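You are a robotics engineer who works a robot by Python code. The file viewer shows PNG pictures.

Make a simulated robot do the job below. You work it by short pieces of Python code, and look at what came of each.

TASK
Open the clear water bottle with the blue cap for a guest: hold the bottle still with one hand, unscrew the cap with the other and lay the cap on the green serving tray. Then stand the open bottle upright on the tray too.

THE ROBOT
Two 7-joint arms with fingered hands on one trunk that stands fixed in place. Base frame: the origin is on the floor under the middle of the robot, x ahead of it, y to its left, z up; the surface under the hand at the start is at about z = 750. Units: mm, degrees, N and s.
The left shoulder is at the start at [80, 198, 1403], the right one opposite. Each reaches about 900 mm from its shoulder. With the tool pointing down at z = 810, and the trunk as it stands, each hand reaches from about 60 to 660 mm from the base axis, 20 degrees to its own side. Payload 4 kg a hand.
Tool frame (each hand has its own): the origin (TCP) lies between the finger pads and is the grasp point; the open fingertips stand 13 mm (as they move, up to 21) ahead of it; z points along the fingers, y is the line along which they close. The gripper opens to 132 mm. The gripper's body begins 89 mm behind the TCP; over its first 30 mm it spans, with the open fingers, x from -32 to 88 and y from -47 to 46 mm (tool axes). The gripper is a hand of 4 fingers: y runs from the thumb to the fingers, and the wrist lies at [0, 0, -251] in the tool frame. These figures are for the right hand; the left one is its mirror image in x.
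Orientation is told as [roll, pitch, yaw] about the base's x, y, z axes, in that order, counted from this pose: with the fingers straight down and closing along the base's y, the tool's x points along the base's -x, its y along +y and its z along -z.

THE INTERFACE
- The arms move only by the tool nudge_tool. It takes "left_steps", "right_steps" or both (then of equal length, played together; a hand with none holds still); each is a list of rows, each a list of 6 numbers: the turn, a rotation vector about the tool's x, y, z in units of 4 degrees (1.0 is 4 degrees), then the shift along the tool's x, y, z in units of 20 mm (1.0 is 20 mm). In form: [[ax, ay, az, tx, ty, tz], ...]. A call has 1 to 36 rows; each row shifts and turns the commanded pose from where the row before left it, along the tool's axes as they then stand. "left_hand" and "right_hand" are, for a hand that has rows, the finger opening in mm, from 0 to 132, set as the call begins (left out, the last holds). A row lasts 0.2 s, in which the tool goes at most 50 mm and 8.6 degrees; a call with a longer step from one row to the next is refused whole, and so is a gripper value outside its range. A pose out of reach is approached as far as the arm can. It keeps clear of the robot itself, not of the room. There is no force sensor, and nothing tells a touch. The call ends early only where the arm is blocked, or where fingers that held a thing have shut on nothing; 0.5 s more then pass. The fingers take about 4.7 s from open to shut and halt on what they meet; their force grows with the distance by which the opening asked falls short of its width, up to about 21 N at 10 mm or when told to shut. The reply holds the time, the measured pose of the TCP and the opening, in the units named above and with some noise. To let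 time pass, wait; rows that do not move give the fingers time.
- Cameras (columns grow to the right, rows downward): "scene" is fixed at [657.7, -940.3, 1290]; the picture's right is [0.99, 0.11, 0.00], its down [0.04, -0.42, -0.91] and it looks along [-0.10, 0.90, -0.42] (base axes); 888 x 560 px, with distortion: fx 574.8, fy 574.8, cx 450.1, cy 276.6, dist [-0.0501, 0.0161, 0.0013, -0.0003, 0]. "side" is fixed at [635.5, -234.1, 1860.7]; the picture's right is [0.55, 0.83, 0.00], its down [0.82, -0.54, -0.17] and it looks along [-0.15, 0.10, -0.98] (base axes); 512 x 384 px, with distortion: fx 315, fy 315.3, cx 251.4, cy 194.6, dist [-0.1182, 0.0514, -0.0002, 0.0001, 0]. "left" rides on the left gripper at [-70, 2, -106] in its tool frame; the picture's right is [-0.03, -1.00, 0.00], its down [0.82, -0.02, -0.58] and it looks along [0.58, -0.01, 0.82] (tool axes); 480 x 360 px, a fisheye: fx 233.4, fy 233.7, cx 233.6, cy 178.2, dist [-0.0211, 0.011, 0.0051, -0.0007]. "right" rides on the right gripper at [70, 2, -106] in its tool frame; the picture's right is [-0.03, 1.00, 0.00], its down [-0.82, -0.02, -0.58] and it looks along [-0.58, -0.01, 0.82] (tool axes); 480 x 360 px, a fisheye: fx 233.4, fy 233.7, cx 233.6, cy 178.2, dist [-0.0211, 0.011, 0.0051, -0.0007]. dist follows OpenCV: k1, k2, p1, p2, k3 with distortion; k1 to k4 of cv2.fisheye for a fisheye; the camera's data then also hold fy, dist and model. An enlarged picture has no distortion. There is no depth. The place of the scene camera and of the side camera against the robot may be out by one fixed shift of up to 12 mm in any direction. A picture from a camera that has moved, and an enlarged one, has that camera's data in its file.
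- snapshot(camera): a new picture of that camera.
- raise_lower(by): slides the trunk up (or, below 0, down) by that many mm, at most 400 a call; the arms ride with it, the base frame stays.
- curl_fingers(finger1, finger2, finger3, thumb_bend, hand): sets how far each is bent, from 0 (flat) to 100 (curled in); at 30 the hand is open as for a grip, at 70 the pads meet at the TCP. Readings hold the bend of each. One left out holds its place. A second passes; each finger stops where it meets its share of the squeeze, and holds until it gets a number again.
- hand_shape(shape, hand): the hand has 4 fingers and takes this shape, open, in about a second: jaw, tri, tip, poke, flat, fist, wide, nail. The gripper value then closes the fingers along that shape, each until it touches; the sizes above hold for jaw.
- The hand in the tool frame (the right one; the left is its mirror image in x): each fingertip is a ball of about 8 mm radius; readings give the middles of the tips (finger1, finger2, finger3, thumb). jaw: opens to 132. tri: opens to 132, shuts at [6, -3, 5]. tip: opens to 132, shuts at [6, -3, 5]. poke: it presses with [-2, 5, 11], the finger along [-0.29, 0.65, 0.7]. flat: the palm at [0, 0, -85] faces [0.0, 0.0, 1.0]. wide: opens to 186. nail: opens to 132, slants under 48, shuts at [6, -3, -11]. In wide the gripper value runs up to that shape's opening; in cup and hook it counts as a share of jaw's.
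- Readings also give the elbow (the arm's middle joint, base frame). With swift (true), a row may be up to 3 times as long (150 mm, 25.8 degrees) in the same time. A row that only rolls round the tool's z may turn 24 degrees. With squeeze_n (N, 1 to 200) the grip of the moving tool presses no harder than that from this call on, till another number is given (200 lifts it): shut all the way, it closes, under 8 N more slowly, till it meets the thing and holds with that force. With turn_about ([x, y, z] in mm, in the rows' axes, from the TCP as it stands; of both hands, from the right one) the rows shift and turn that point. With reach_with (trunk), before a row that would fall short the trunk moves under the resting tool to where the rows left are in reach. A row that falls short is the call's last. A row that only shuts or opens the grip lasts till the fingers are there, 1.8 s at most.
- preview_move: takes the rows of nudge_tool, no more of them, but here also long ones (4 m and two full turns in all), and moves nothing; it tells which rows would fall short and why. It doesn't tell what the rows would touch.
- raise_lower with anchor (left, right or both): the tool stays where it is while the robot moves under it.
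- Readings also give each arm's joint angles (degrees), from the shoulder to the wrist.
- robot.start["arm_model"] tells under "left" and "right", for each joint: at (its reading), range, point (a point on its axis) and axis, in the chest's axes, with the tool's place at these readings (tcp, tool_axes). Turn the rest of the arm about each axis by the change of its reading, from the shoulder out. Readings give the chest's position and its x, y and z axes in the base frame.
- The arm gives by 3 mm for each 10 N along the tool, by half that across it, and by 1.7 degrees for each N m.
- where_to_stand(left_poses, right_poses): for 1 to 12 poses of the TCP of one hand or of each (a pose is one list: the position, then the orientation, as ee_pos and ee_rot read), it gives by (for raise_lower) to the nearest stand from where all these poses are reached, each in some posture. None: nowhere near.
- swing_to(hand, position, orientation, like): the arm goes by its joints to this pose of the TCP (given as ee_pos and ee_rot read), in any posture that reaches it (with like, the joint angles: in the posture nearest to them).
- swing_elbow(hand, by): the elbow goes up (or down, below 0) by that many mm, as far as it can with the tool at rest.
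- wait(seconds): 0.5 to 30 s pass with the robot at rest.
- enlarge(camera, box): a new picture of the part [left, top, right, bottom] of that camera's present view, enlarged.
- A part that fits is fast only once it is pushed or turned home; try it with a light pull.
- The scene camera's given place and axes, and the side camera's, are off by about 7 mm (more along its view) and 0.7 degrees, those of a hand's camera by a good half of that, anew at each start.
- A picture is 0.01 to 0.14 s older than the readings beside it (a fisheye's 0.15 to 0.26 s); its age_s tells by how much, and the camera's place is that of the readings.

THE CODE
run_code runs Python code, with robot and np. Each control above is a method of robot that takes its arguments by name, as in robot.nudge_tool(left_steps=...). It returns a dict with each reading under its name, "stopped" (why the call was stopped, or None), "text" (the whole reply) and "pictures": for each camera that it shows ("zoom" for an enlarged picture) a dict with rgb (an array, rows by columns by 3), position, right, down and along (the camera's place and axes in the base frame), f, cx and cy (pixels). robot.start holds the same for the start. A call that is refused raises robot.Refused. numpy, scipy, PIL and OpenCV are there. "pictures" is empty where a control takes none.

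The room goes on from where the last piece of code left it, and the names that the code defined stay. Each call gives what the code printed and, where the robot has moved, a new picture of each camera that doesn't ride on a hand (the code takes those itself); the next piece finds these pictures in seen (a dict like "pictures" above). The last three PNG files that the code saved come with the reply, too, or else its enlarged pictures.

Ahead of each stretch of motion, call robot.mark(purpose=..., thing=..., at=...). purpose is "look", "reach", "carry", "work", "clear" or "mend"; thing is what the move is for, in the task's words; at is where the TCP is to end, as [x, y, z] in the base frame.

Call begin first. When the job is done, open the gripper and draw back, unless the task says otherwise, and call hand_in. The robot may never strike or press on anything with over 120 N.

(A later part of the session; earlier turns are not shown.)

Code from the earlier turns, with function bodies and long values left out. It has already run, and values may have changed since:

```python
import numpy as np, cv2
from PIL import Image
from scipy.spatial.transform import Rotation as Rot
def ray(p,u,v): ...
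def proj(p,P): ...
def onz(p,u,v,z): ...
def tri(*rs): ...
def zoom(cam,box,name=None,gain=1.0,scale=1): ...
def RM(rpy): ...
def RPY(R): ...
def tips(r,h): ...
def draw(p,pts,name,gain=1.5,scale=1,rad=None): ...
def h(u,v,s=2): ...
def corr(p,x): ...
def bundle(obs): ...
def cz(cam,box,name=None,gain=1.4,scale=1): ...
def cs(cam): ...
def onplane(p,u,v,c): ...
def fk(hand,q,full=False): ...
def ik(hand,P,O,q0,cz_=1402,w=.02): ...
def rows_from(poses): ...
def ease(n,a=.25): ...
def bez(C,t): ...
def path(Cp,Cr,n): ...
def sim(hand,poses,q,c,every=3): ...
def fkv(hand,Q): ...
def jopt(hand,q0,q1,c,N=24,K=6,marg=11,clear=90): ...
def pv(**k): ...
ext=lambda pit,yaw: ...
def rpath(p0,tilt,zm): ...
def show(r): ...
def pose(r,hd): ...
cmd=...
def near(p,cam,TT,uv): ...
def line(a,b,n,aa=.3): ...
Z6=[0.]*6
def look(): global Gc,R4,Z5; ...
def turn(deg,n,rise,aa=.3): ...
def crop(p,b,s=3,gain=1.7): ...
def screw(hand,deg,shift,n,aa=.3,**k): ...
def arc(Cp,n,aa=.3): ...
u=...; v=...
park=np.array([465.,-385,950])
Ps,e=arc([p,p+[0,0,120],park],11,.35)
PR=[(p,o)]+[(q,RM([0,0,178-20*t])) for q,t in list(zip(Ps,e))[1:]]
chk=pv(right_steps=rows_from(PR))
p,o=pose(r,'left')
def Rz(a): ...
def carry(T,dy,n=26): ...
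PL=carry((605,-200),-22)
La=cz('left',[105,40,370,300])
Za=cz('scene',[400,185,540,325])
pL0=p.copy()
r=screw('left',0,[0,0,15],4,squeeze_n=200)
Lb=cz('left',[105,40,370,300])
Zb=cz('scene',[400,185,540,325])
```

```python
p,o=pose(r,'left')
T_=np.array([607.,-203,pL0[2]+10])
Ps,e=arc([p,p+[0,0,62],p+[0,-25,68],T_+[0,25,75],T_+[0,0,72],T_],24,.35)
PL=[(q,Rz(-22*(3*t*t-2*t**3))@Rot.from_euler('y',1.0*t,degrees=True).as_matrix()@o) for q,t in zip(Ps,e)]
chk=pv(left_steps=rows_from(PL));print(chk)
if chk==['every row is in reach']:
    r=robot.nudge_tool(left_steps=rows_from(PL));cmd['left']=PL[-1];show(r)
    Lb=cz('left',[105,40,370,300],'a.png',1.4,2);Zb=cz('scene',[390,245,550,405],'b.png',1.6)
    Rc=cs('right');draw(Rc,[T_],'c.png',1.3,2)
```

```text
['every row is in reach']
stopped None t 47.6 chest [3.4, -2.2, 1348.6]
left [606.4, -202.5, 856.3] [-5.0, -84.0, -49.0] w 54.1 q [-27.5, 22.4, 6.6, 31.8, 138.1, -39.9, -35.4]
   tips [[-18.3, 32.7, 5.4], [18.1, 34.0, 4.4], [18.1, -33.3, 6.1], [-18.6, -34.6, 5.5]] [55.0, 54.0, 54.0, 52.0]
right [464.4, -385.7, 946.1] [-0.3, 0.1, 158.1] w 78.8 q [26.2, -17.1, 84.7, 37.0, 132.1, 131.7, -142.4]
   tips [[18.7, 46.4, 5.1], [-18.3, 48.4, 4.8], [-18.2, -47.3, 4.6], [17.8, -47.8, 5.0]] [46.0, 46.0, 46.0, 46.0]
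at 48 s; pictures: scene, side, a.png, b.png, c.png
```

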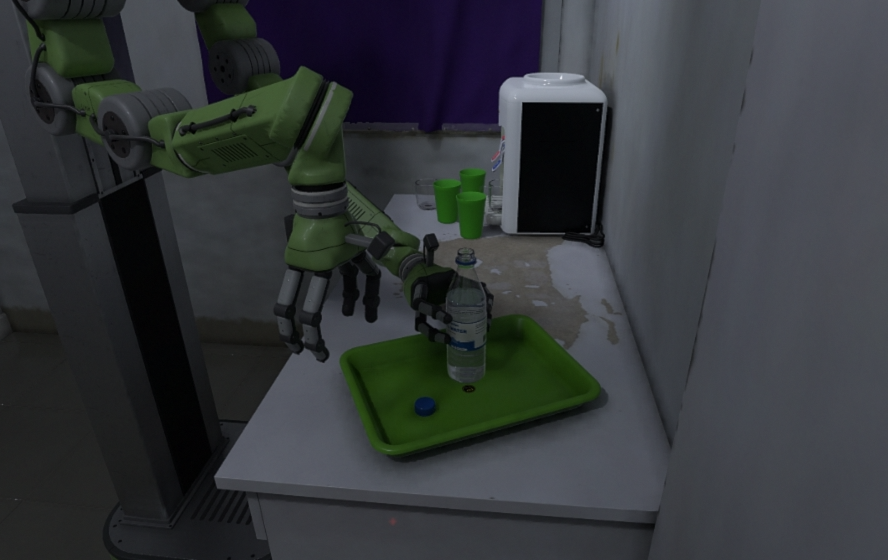

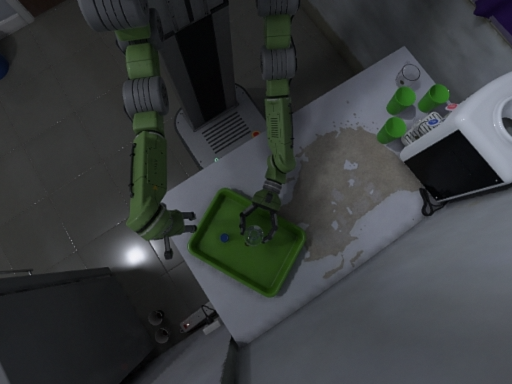

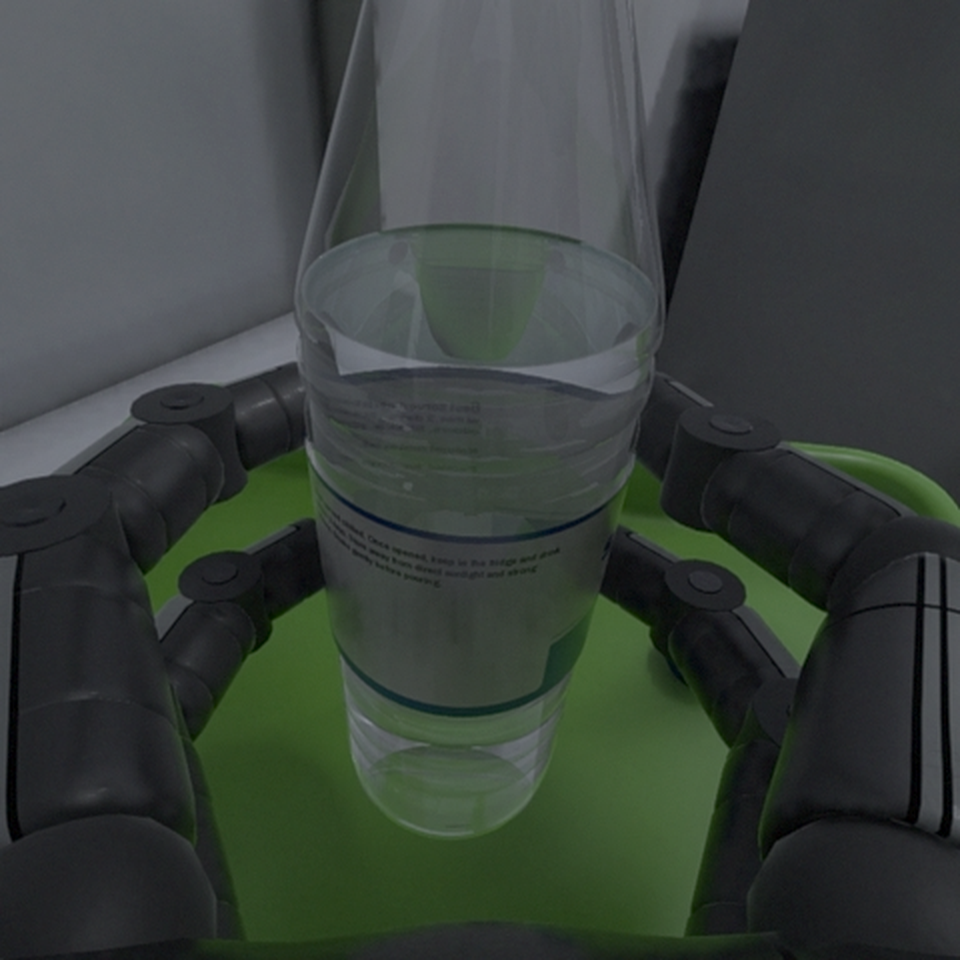

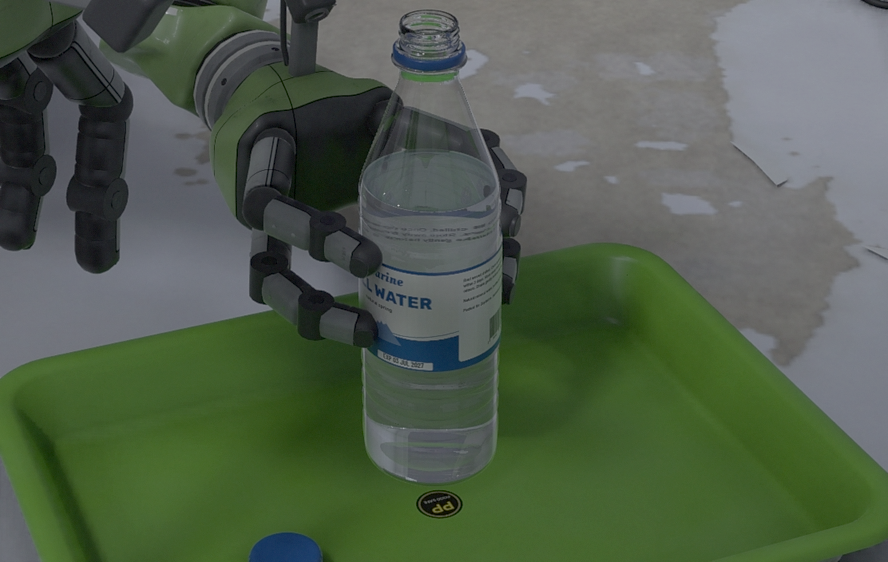

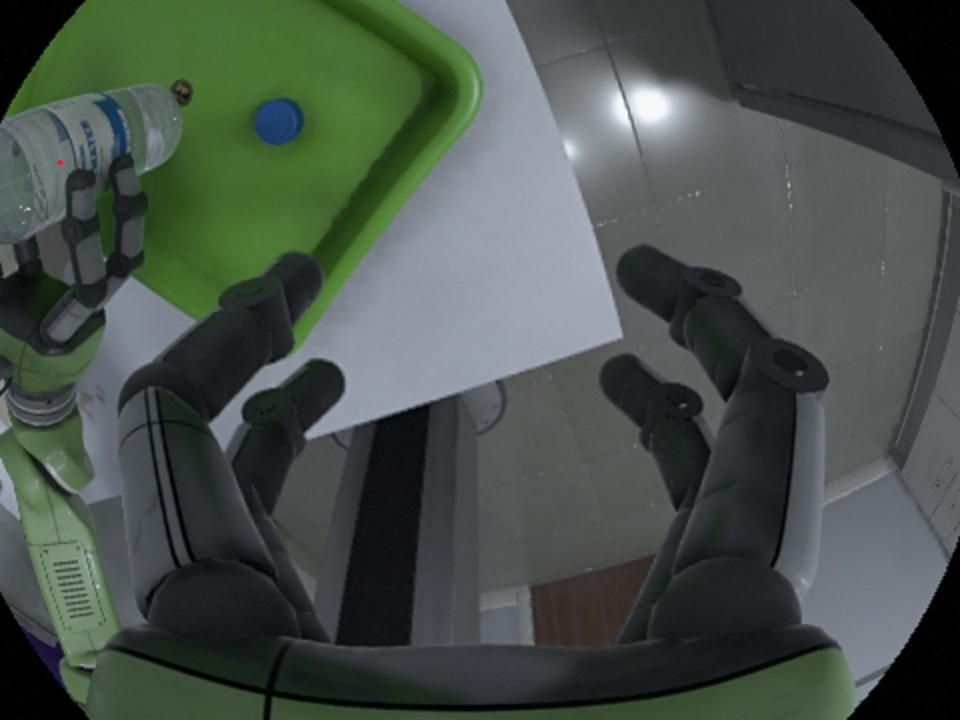

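```python
r=screw('left',0,[0,0,-10.5],4)
Zc=cz('scene',[390,245,550,405]);Lc2=cz('left',[105,40,370,300])
Image.fromarray(np.hstack([crop(Zb,[230,0,630,562],1.5),crop(Zc,[230,0,630,562],1.5)])).save('b.png')
Image.fromarray(np.hstack([crop(Lb,[0,0,480,480],1.5,1.4),crop(Lc2,[0,0,480,480],1.5,1.4)])).save('a.png')
Zd=cz('scene',[430,350,505,398],'c.png',1.8)
```

```text
stopped None t 48.7 chest [3.0, -2.1, 1348.7]
left [606.1, -202.9, 846.5] [-4.9, -84.2, -49.2] w 54.1 q [-27.4, 27.4, 1.5, 28.3, 143.0, -42.9, -39.5]
   tips [[-18.3, 32.7, 5.4], [18.1, 34.0, 4.4], [18.1, -33.3, 6.1], [-18.6, -34.6, 5.5]] [55.0, 54.0, 54.0, 52.0]
right [464.2, -385.6, 946.3] [-0.3, 0.1, 158.1] w 78.8 q [26.2, -17.1, 84.7, 37.0, 132.1, 131.7, -142.3]
   tips [[18.7, 46.4, 5.1], [-18.3, 48.4, 4.8], [-18.2, -47.3, 4.6], [17.8, -47.8, 5.0]] [46.0, 46.0, 46.0, 46.0]
at 49 s; pictures: scene, side, b.png, a.png, c.png
```

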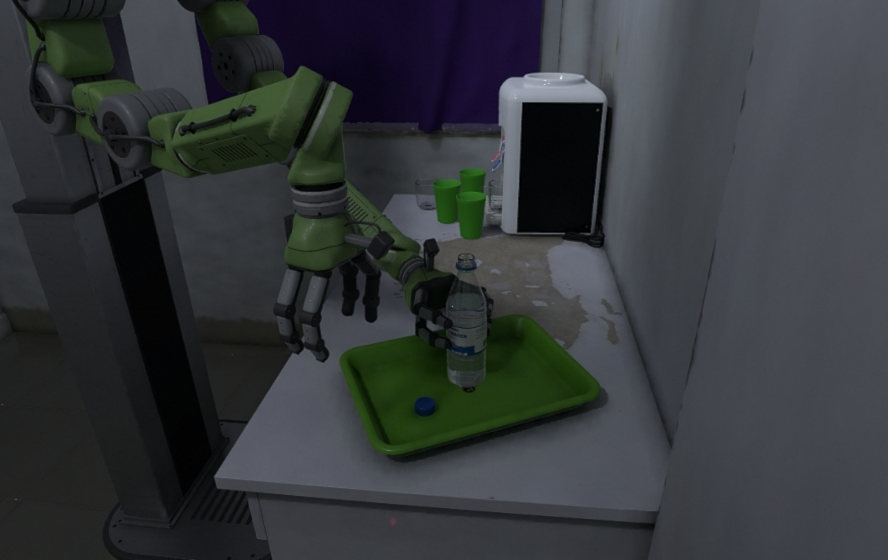

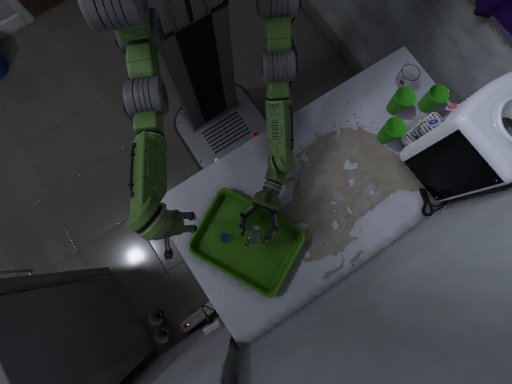

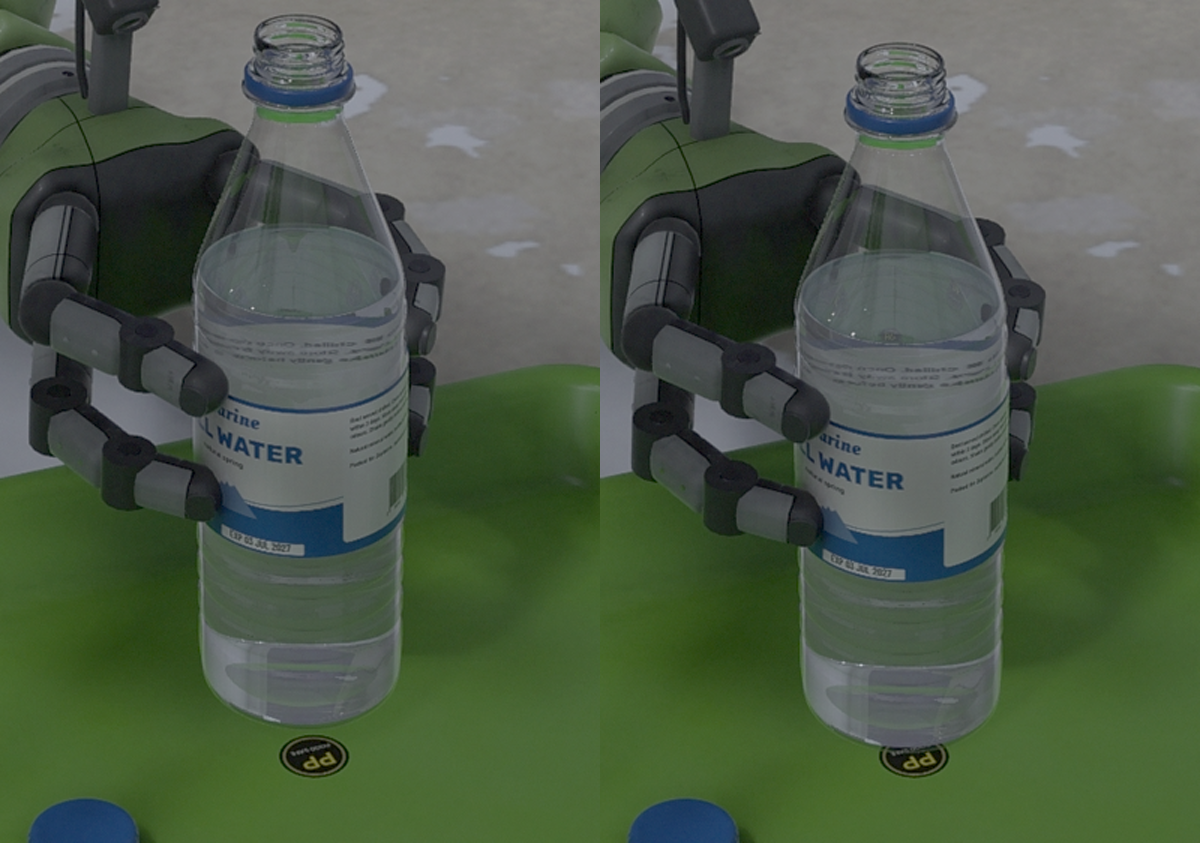

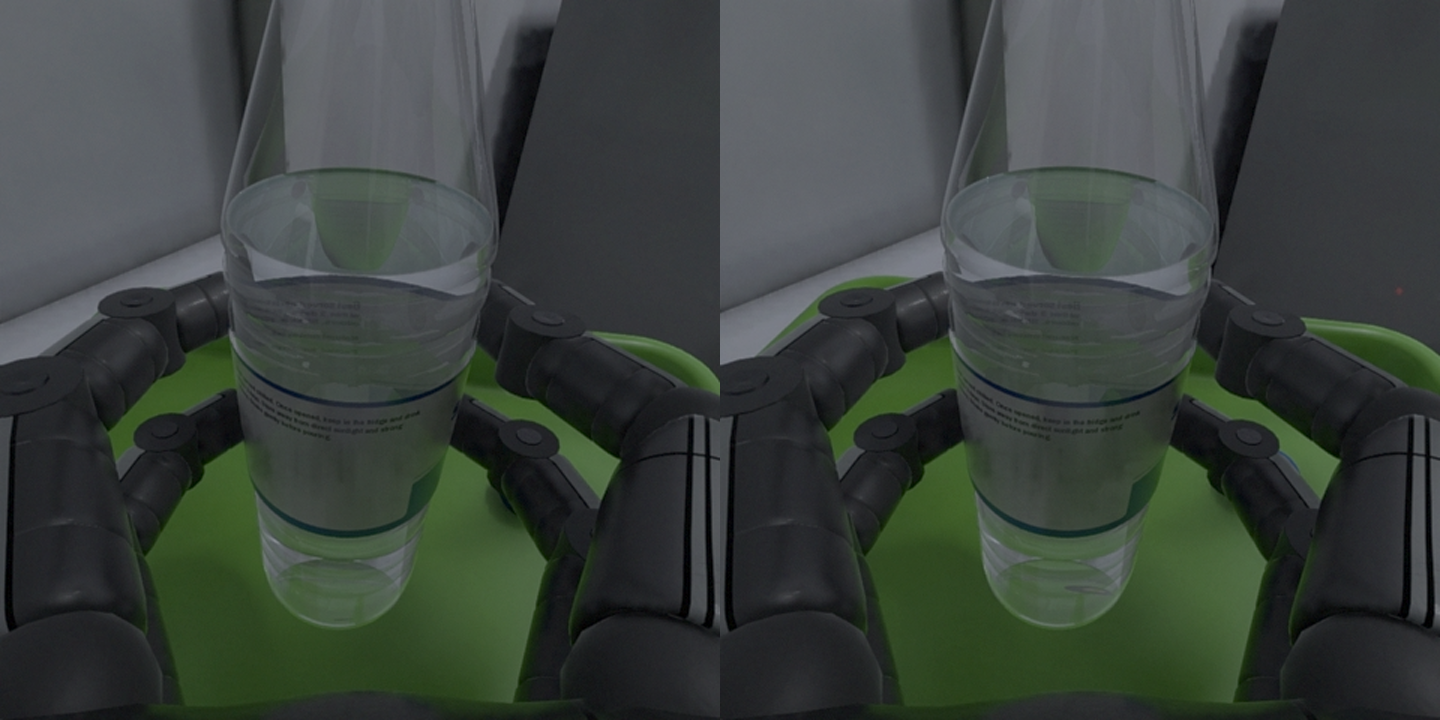

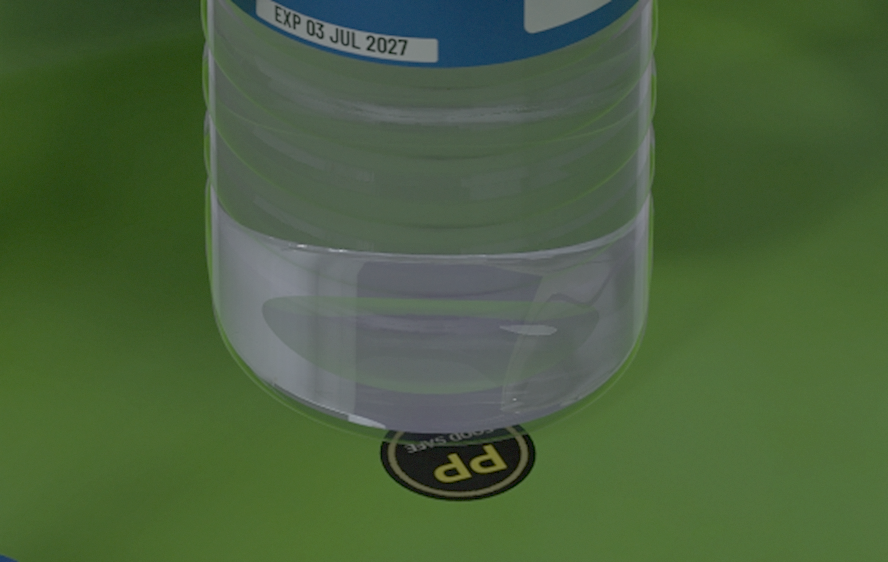

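```python
p,o=pose(r,'left');d=o[:,2]
end=p-135*d+[0,0,55]
Ps,e=arc([p,p-90*d,end],10,.35)
PL=[(q,o) for q in Ps]
chk=pv(left_steps=rows_from(PL));print(chk,end)
robot.mark(purpose='clear',thing='the open bottle',at=[float(a) for a in end])
r=robot.nudge_tool(left_steps=[Z6],left_hand=92);show(r)
if chk==['every row is in reach'] and r['left_grip_width']>84:
    r=robot.nudge_tool(left_steps=rows_from(PL),left_hand=115);show(r)
Ze=cz('scene',[330,240,610,465],'a.png',1.6)
Sd=cz('side',[180,180,320,305],'b.png',1.5,2)
Lc=cs('left');draw(Lc,[[0,0,3000]],'c.png',1.3,2)
```

```text
['every row is in reach'] [527.4 -94.1 915.1]
stopped None t 50.9 chest [2.6, -1.3, 1347.8]
left [607.0, -201.3, 845.8] [-4.6, -84.0, -49.5] w 91.6 q [-27.4, 27.4, 1.4, 28.2, 142.9, -42.9, -39.5]
   tips [[-18.5, 54.6, 4.1], [18.1, 54.1, 5.2], [18.2, -54.3, 4.9], [-17.5, -53.4, 5.8]] [42.0, 42.0, 42.0, 42.0]
right [464.1, -385.5, 946.3] [-0.3, 0.1, 158.1] w 78.8 q [26.2, -17.0, 84.6, 37.0, 132.1, 131.7, -142.3]
   tips [[18.7, 46.4, 5.1], [-18.3, 48.4, 4.8], [-18.2, -47.3, 4.6], [17.8, -47.8, 5.0]] [46.0, 46.0, 46.0, 46.0]
stopped None t 53.8 chest [1.8, -0.9, 1348.4]
left [526.4, -93.1, 914.9] [-4.7, -84.1, -49.4] w 113.2 q [-16.2, -20.9, 36.4, 62.6, 107.4, -44.1, -0.2]
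   tips [[-18.3, 65.0, 6.0], [18.3, 65.1, 6.2], [17.6, -64.7, 5.0], [-18.2, -65.7, 5.0]] [35.0, 35.0, 35.0, 36.0]
right [464.1, -385.3, 946.4] [-0.3, 0.1, 158.1] w 78.8 q [26.2, -16.8, 84.5, 36.9, 132.2, 131.6, -142.3]
   tips [[18.7, 46.4, 5.1], [-18.3, 48.4, 4.8], [-18.2, -47.3, 4.6], [17.8, -47.8, 5.0]] [46.0, 46.0, 46.0, 46.0]
at 54 s; pictures: scene, side, a.png, b.png, c.png
```

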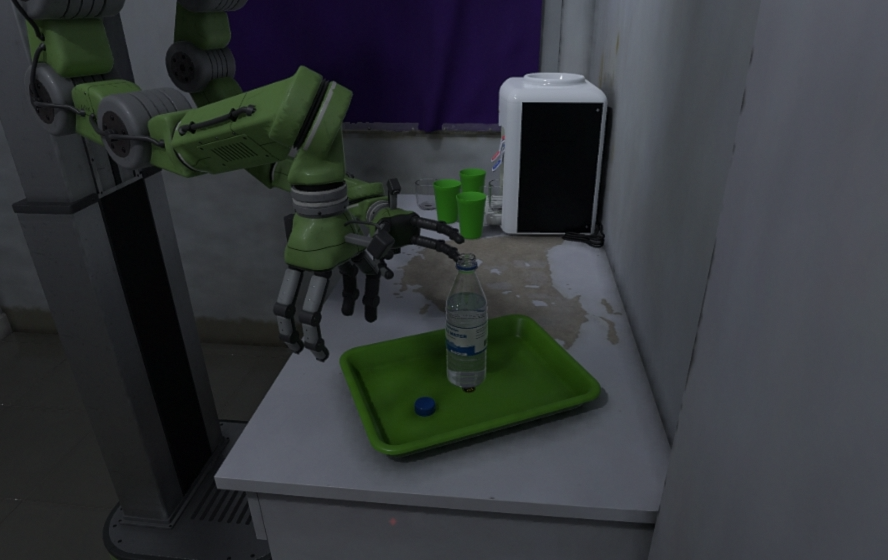

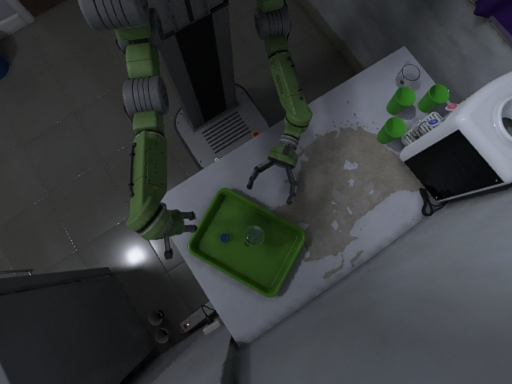

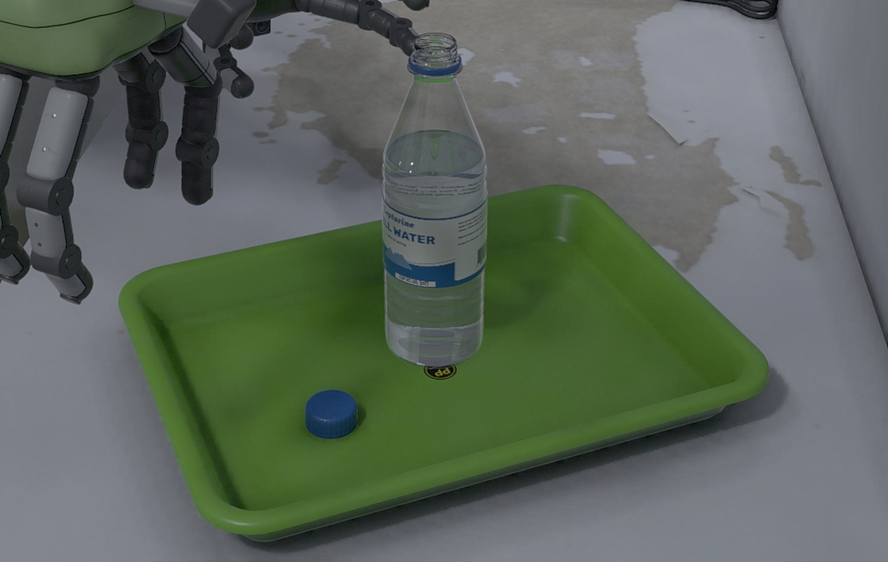

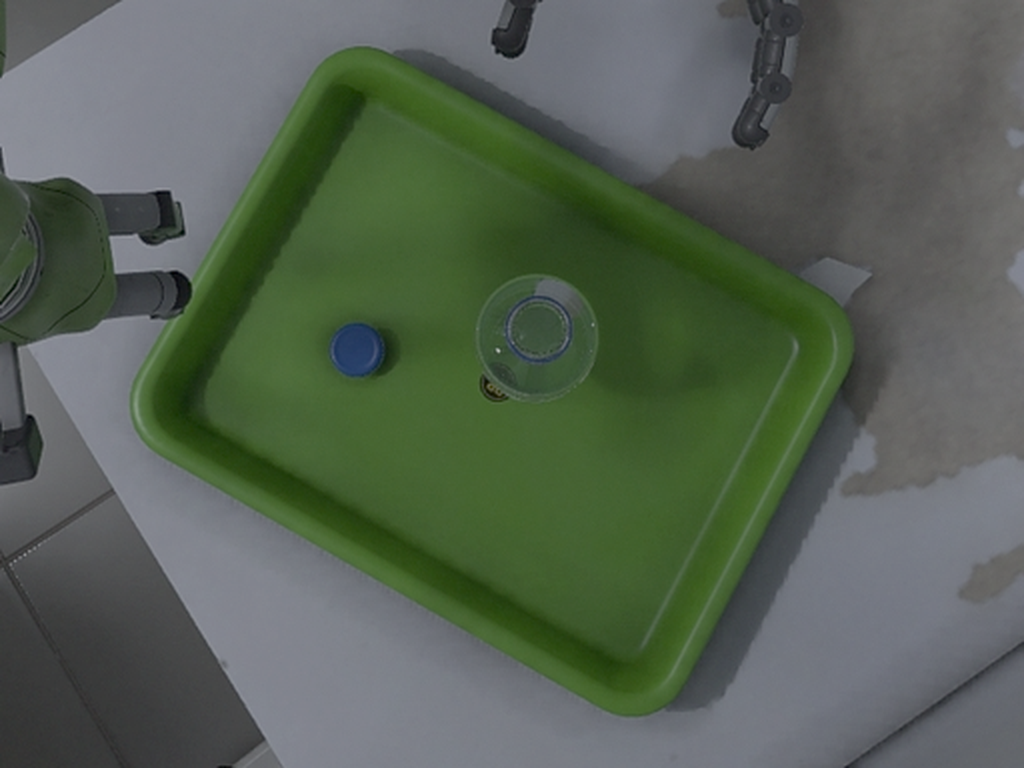

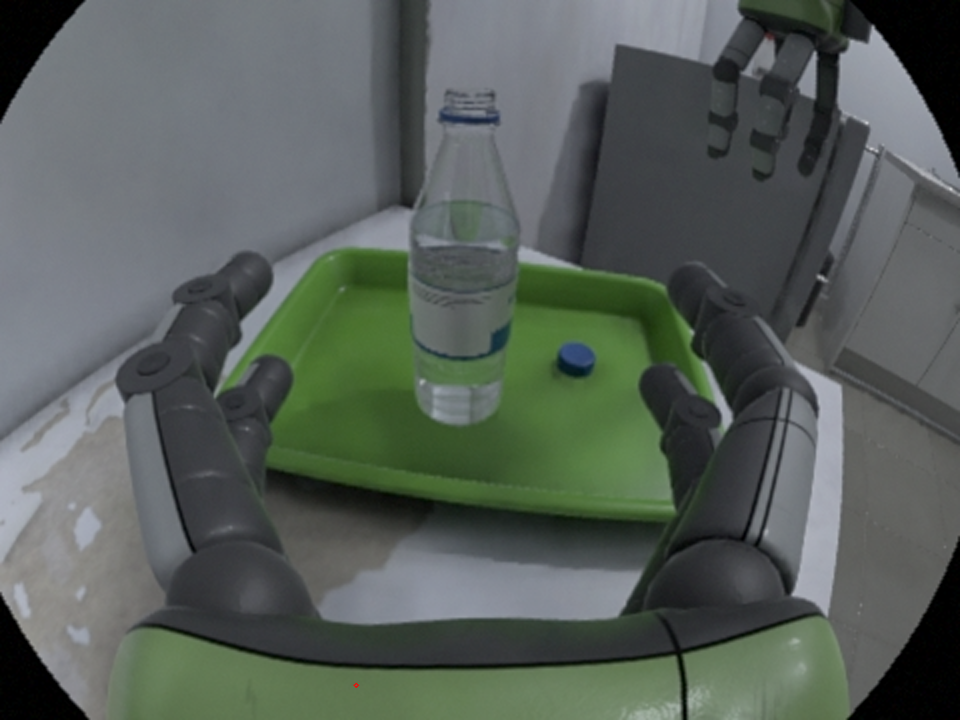

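Request:
hand_in()

```text
Handed in.
```

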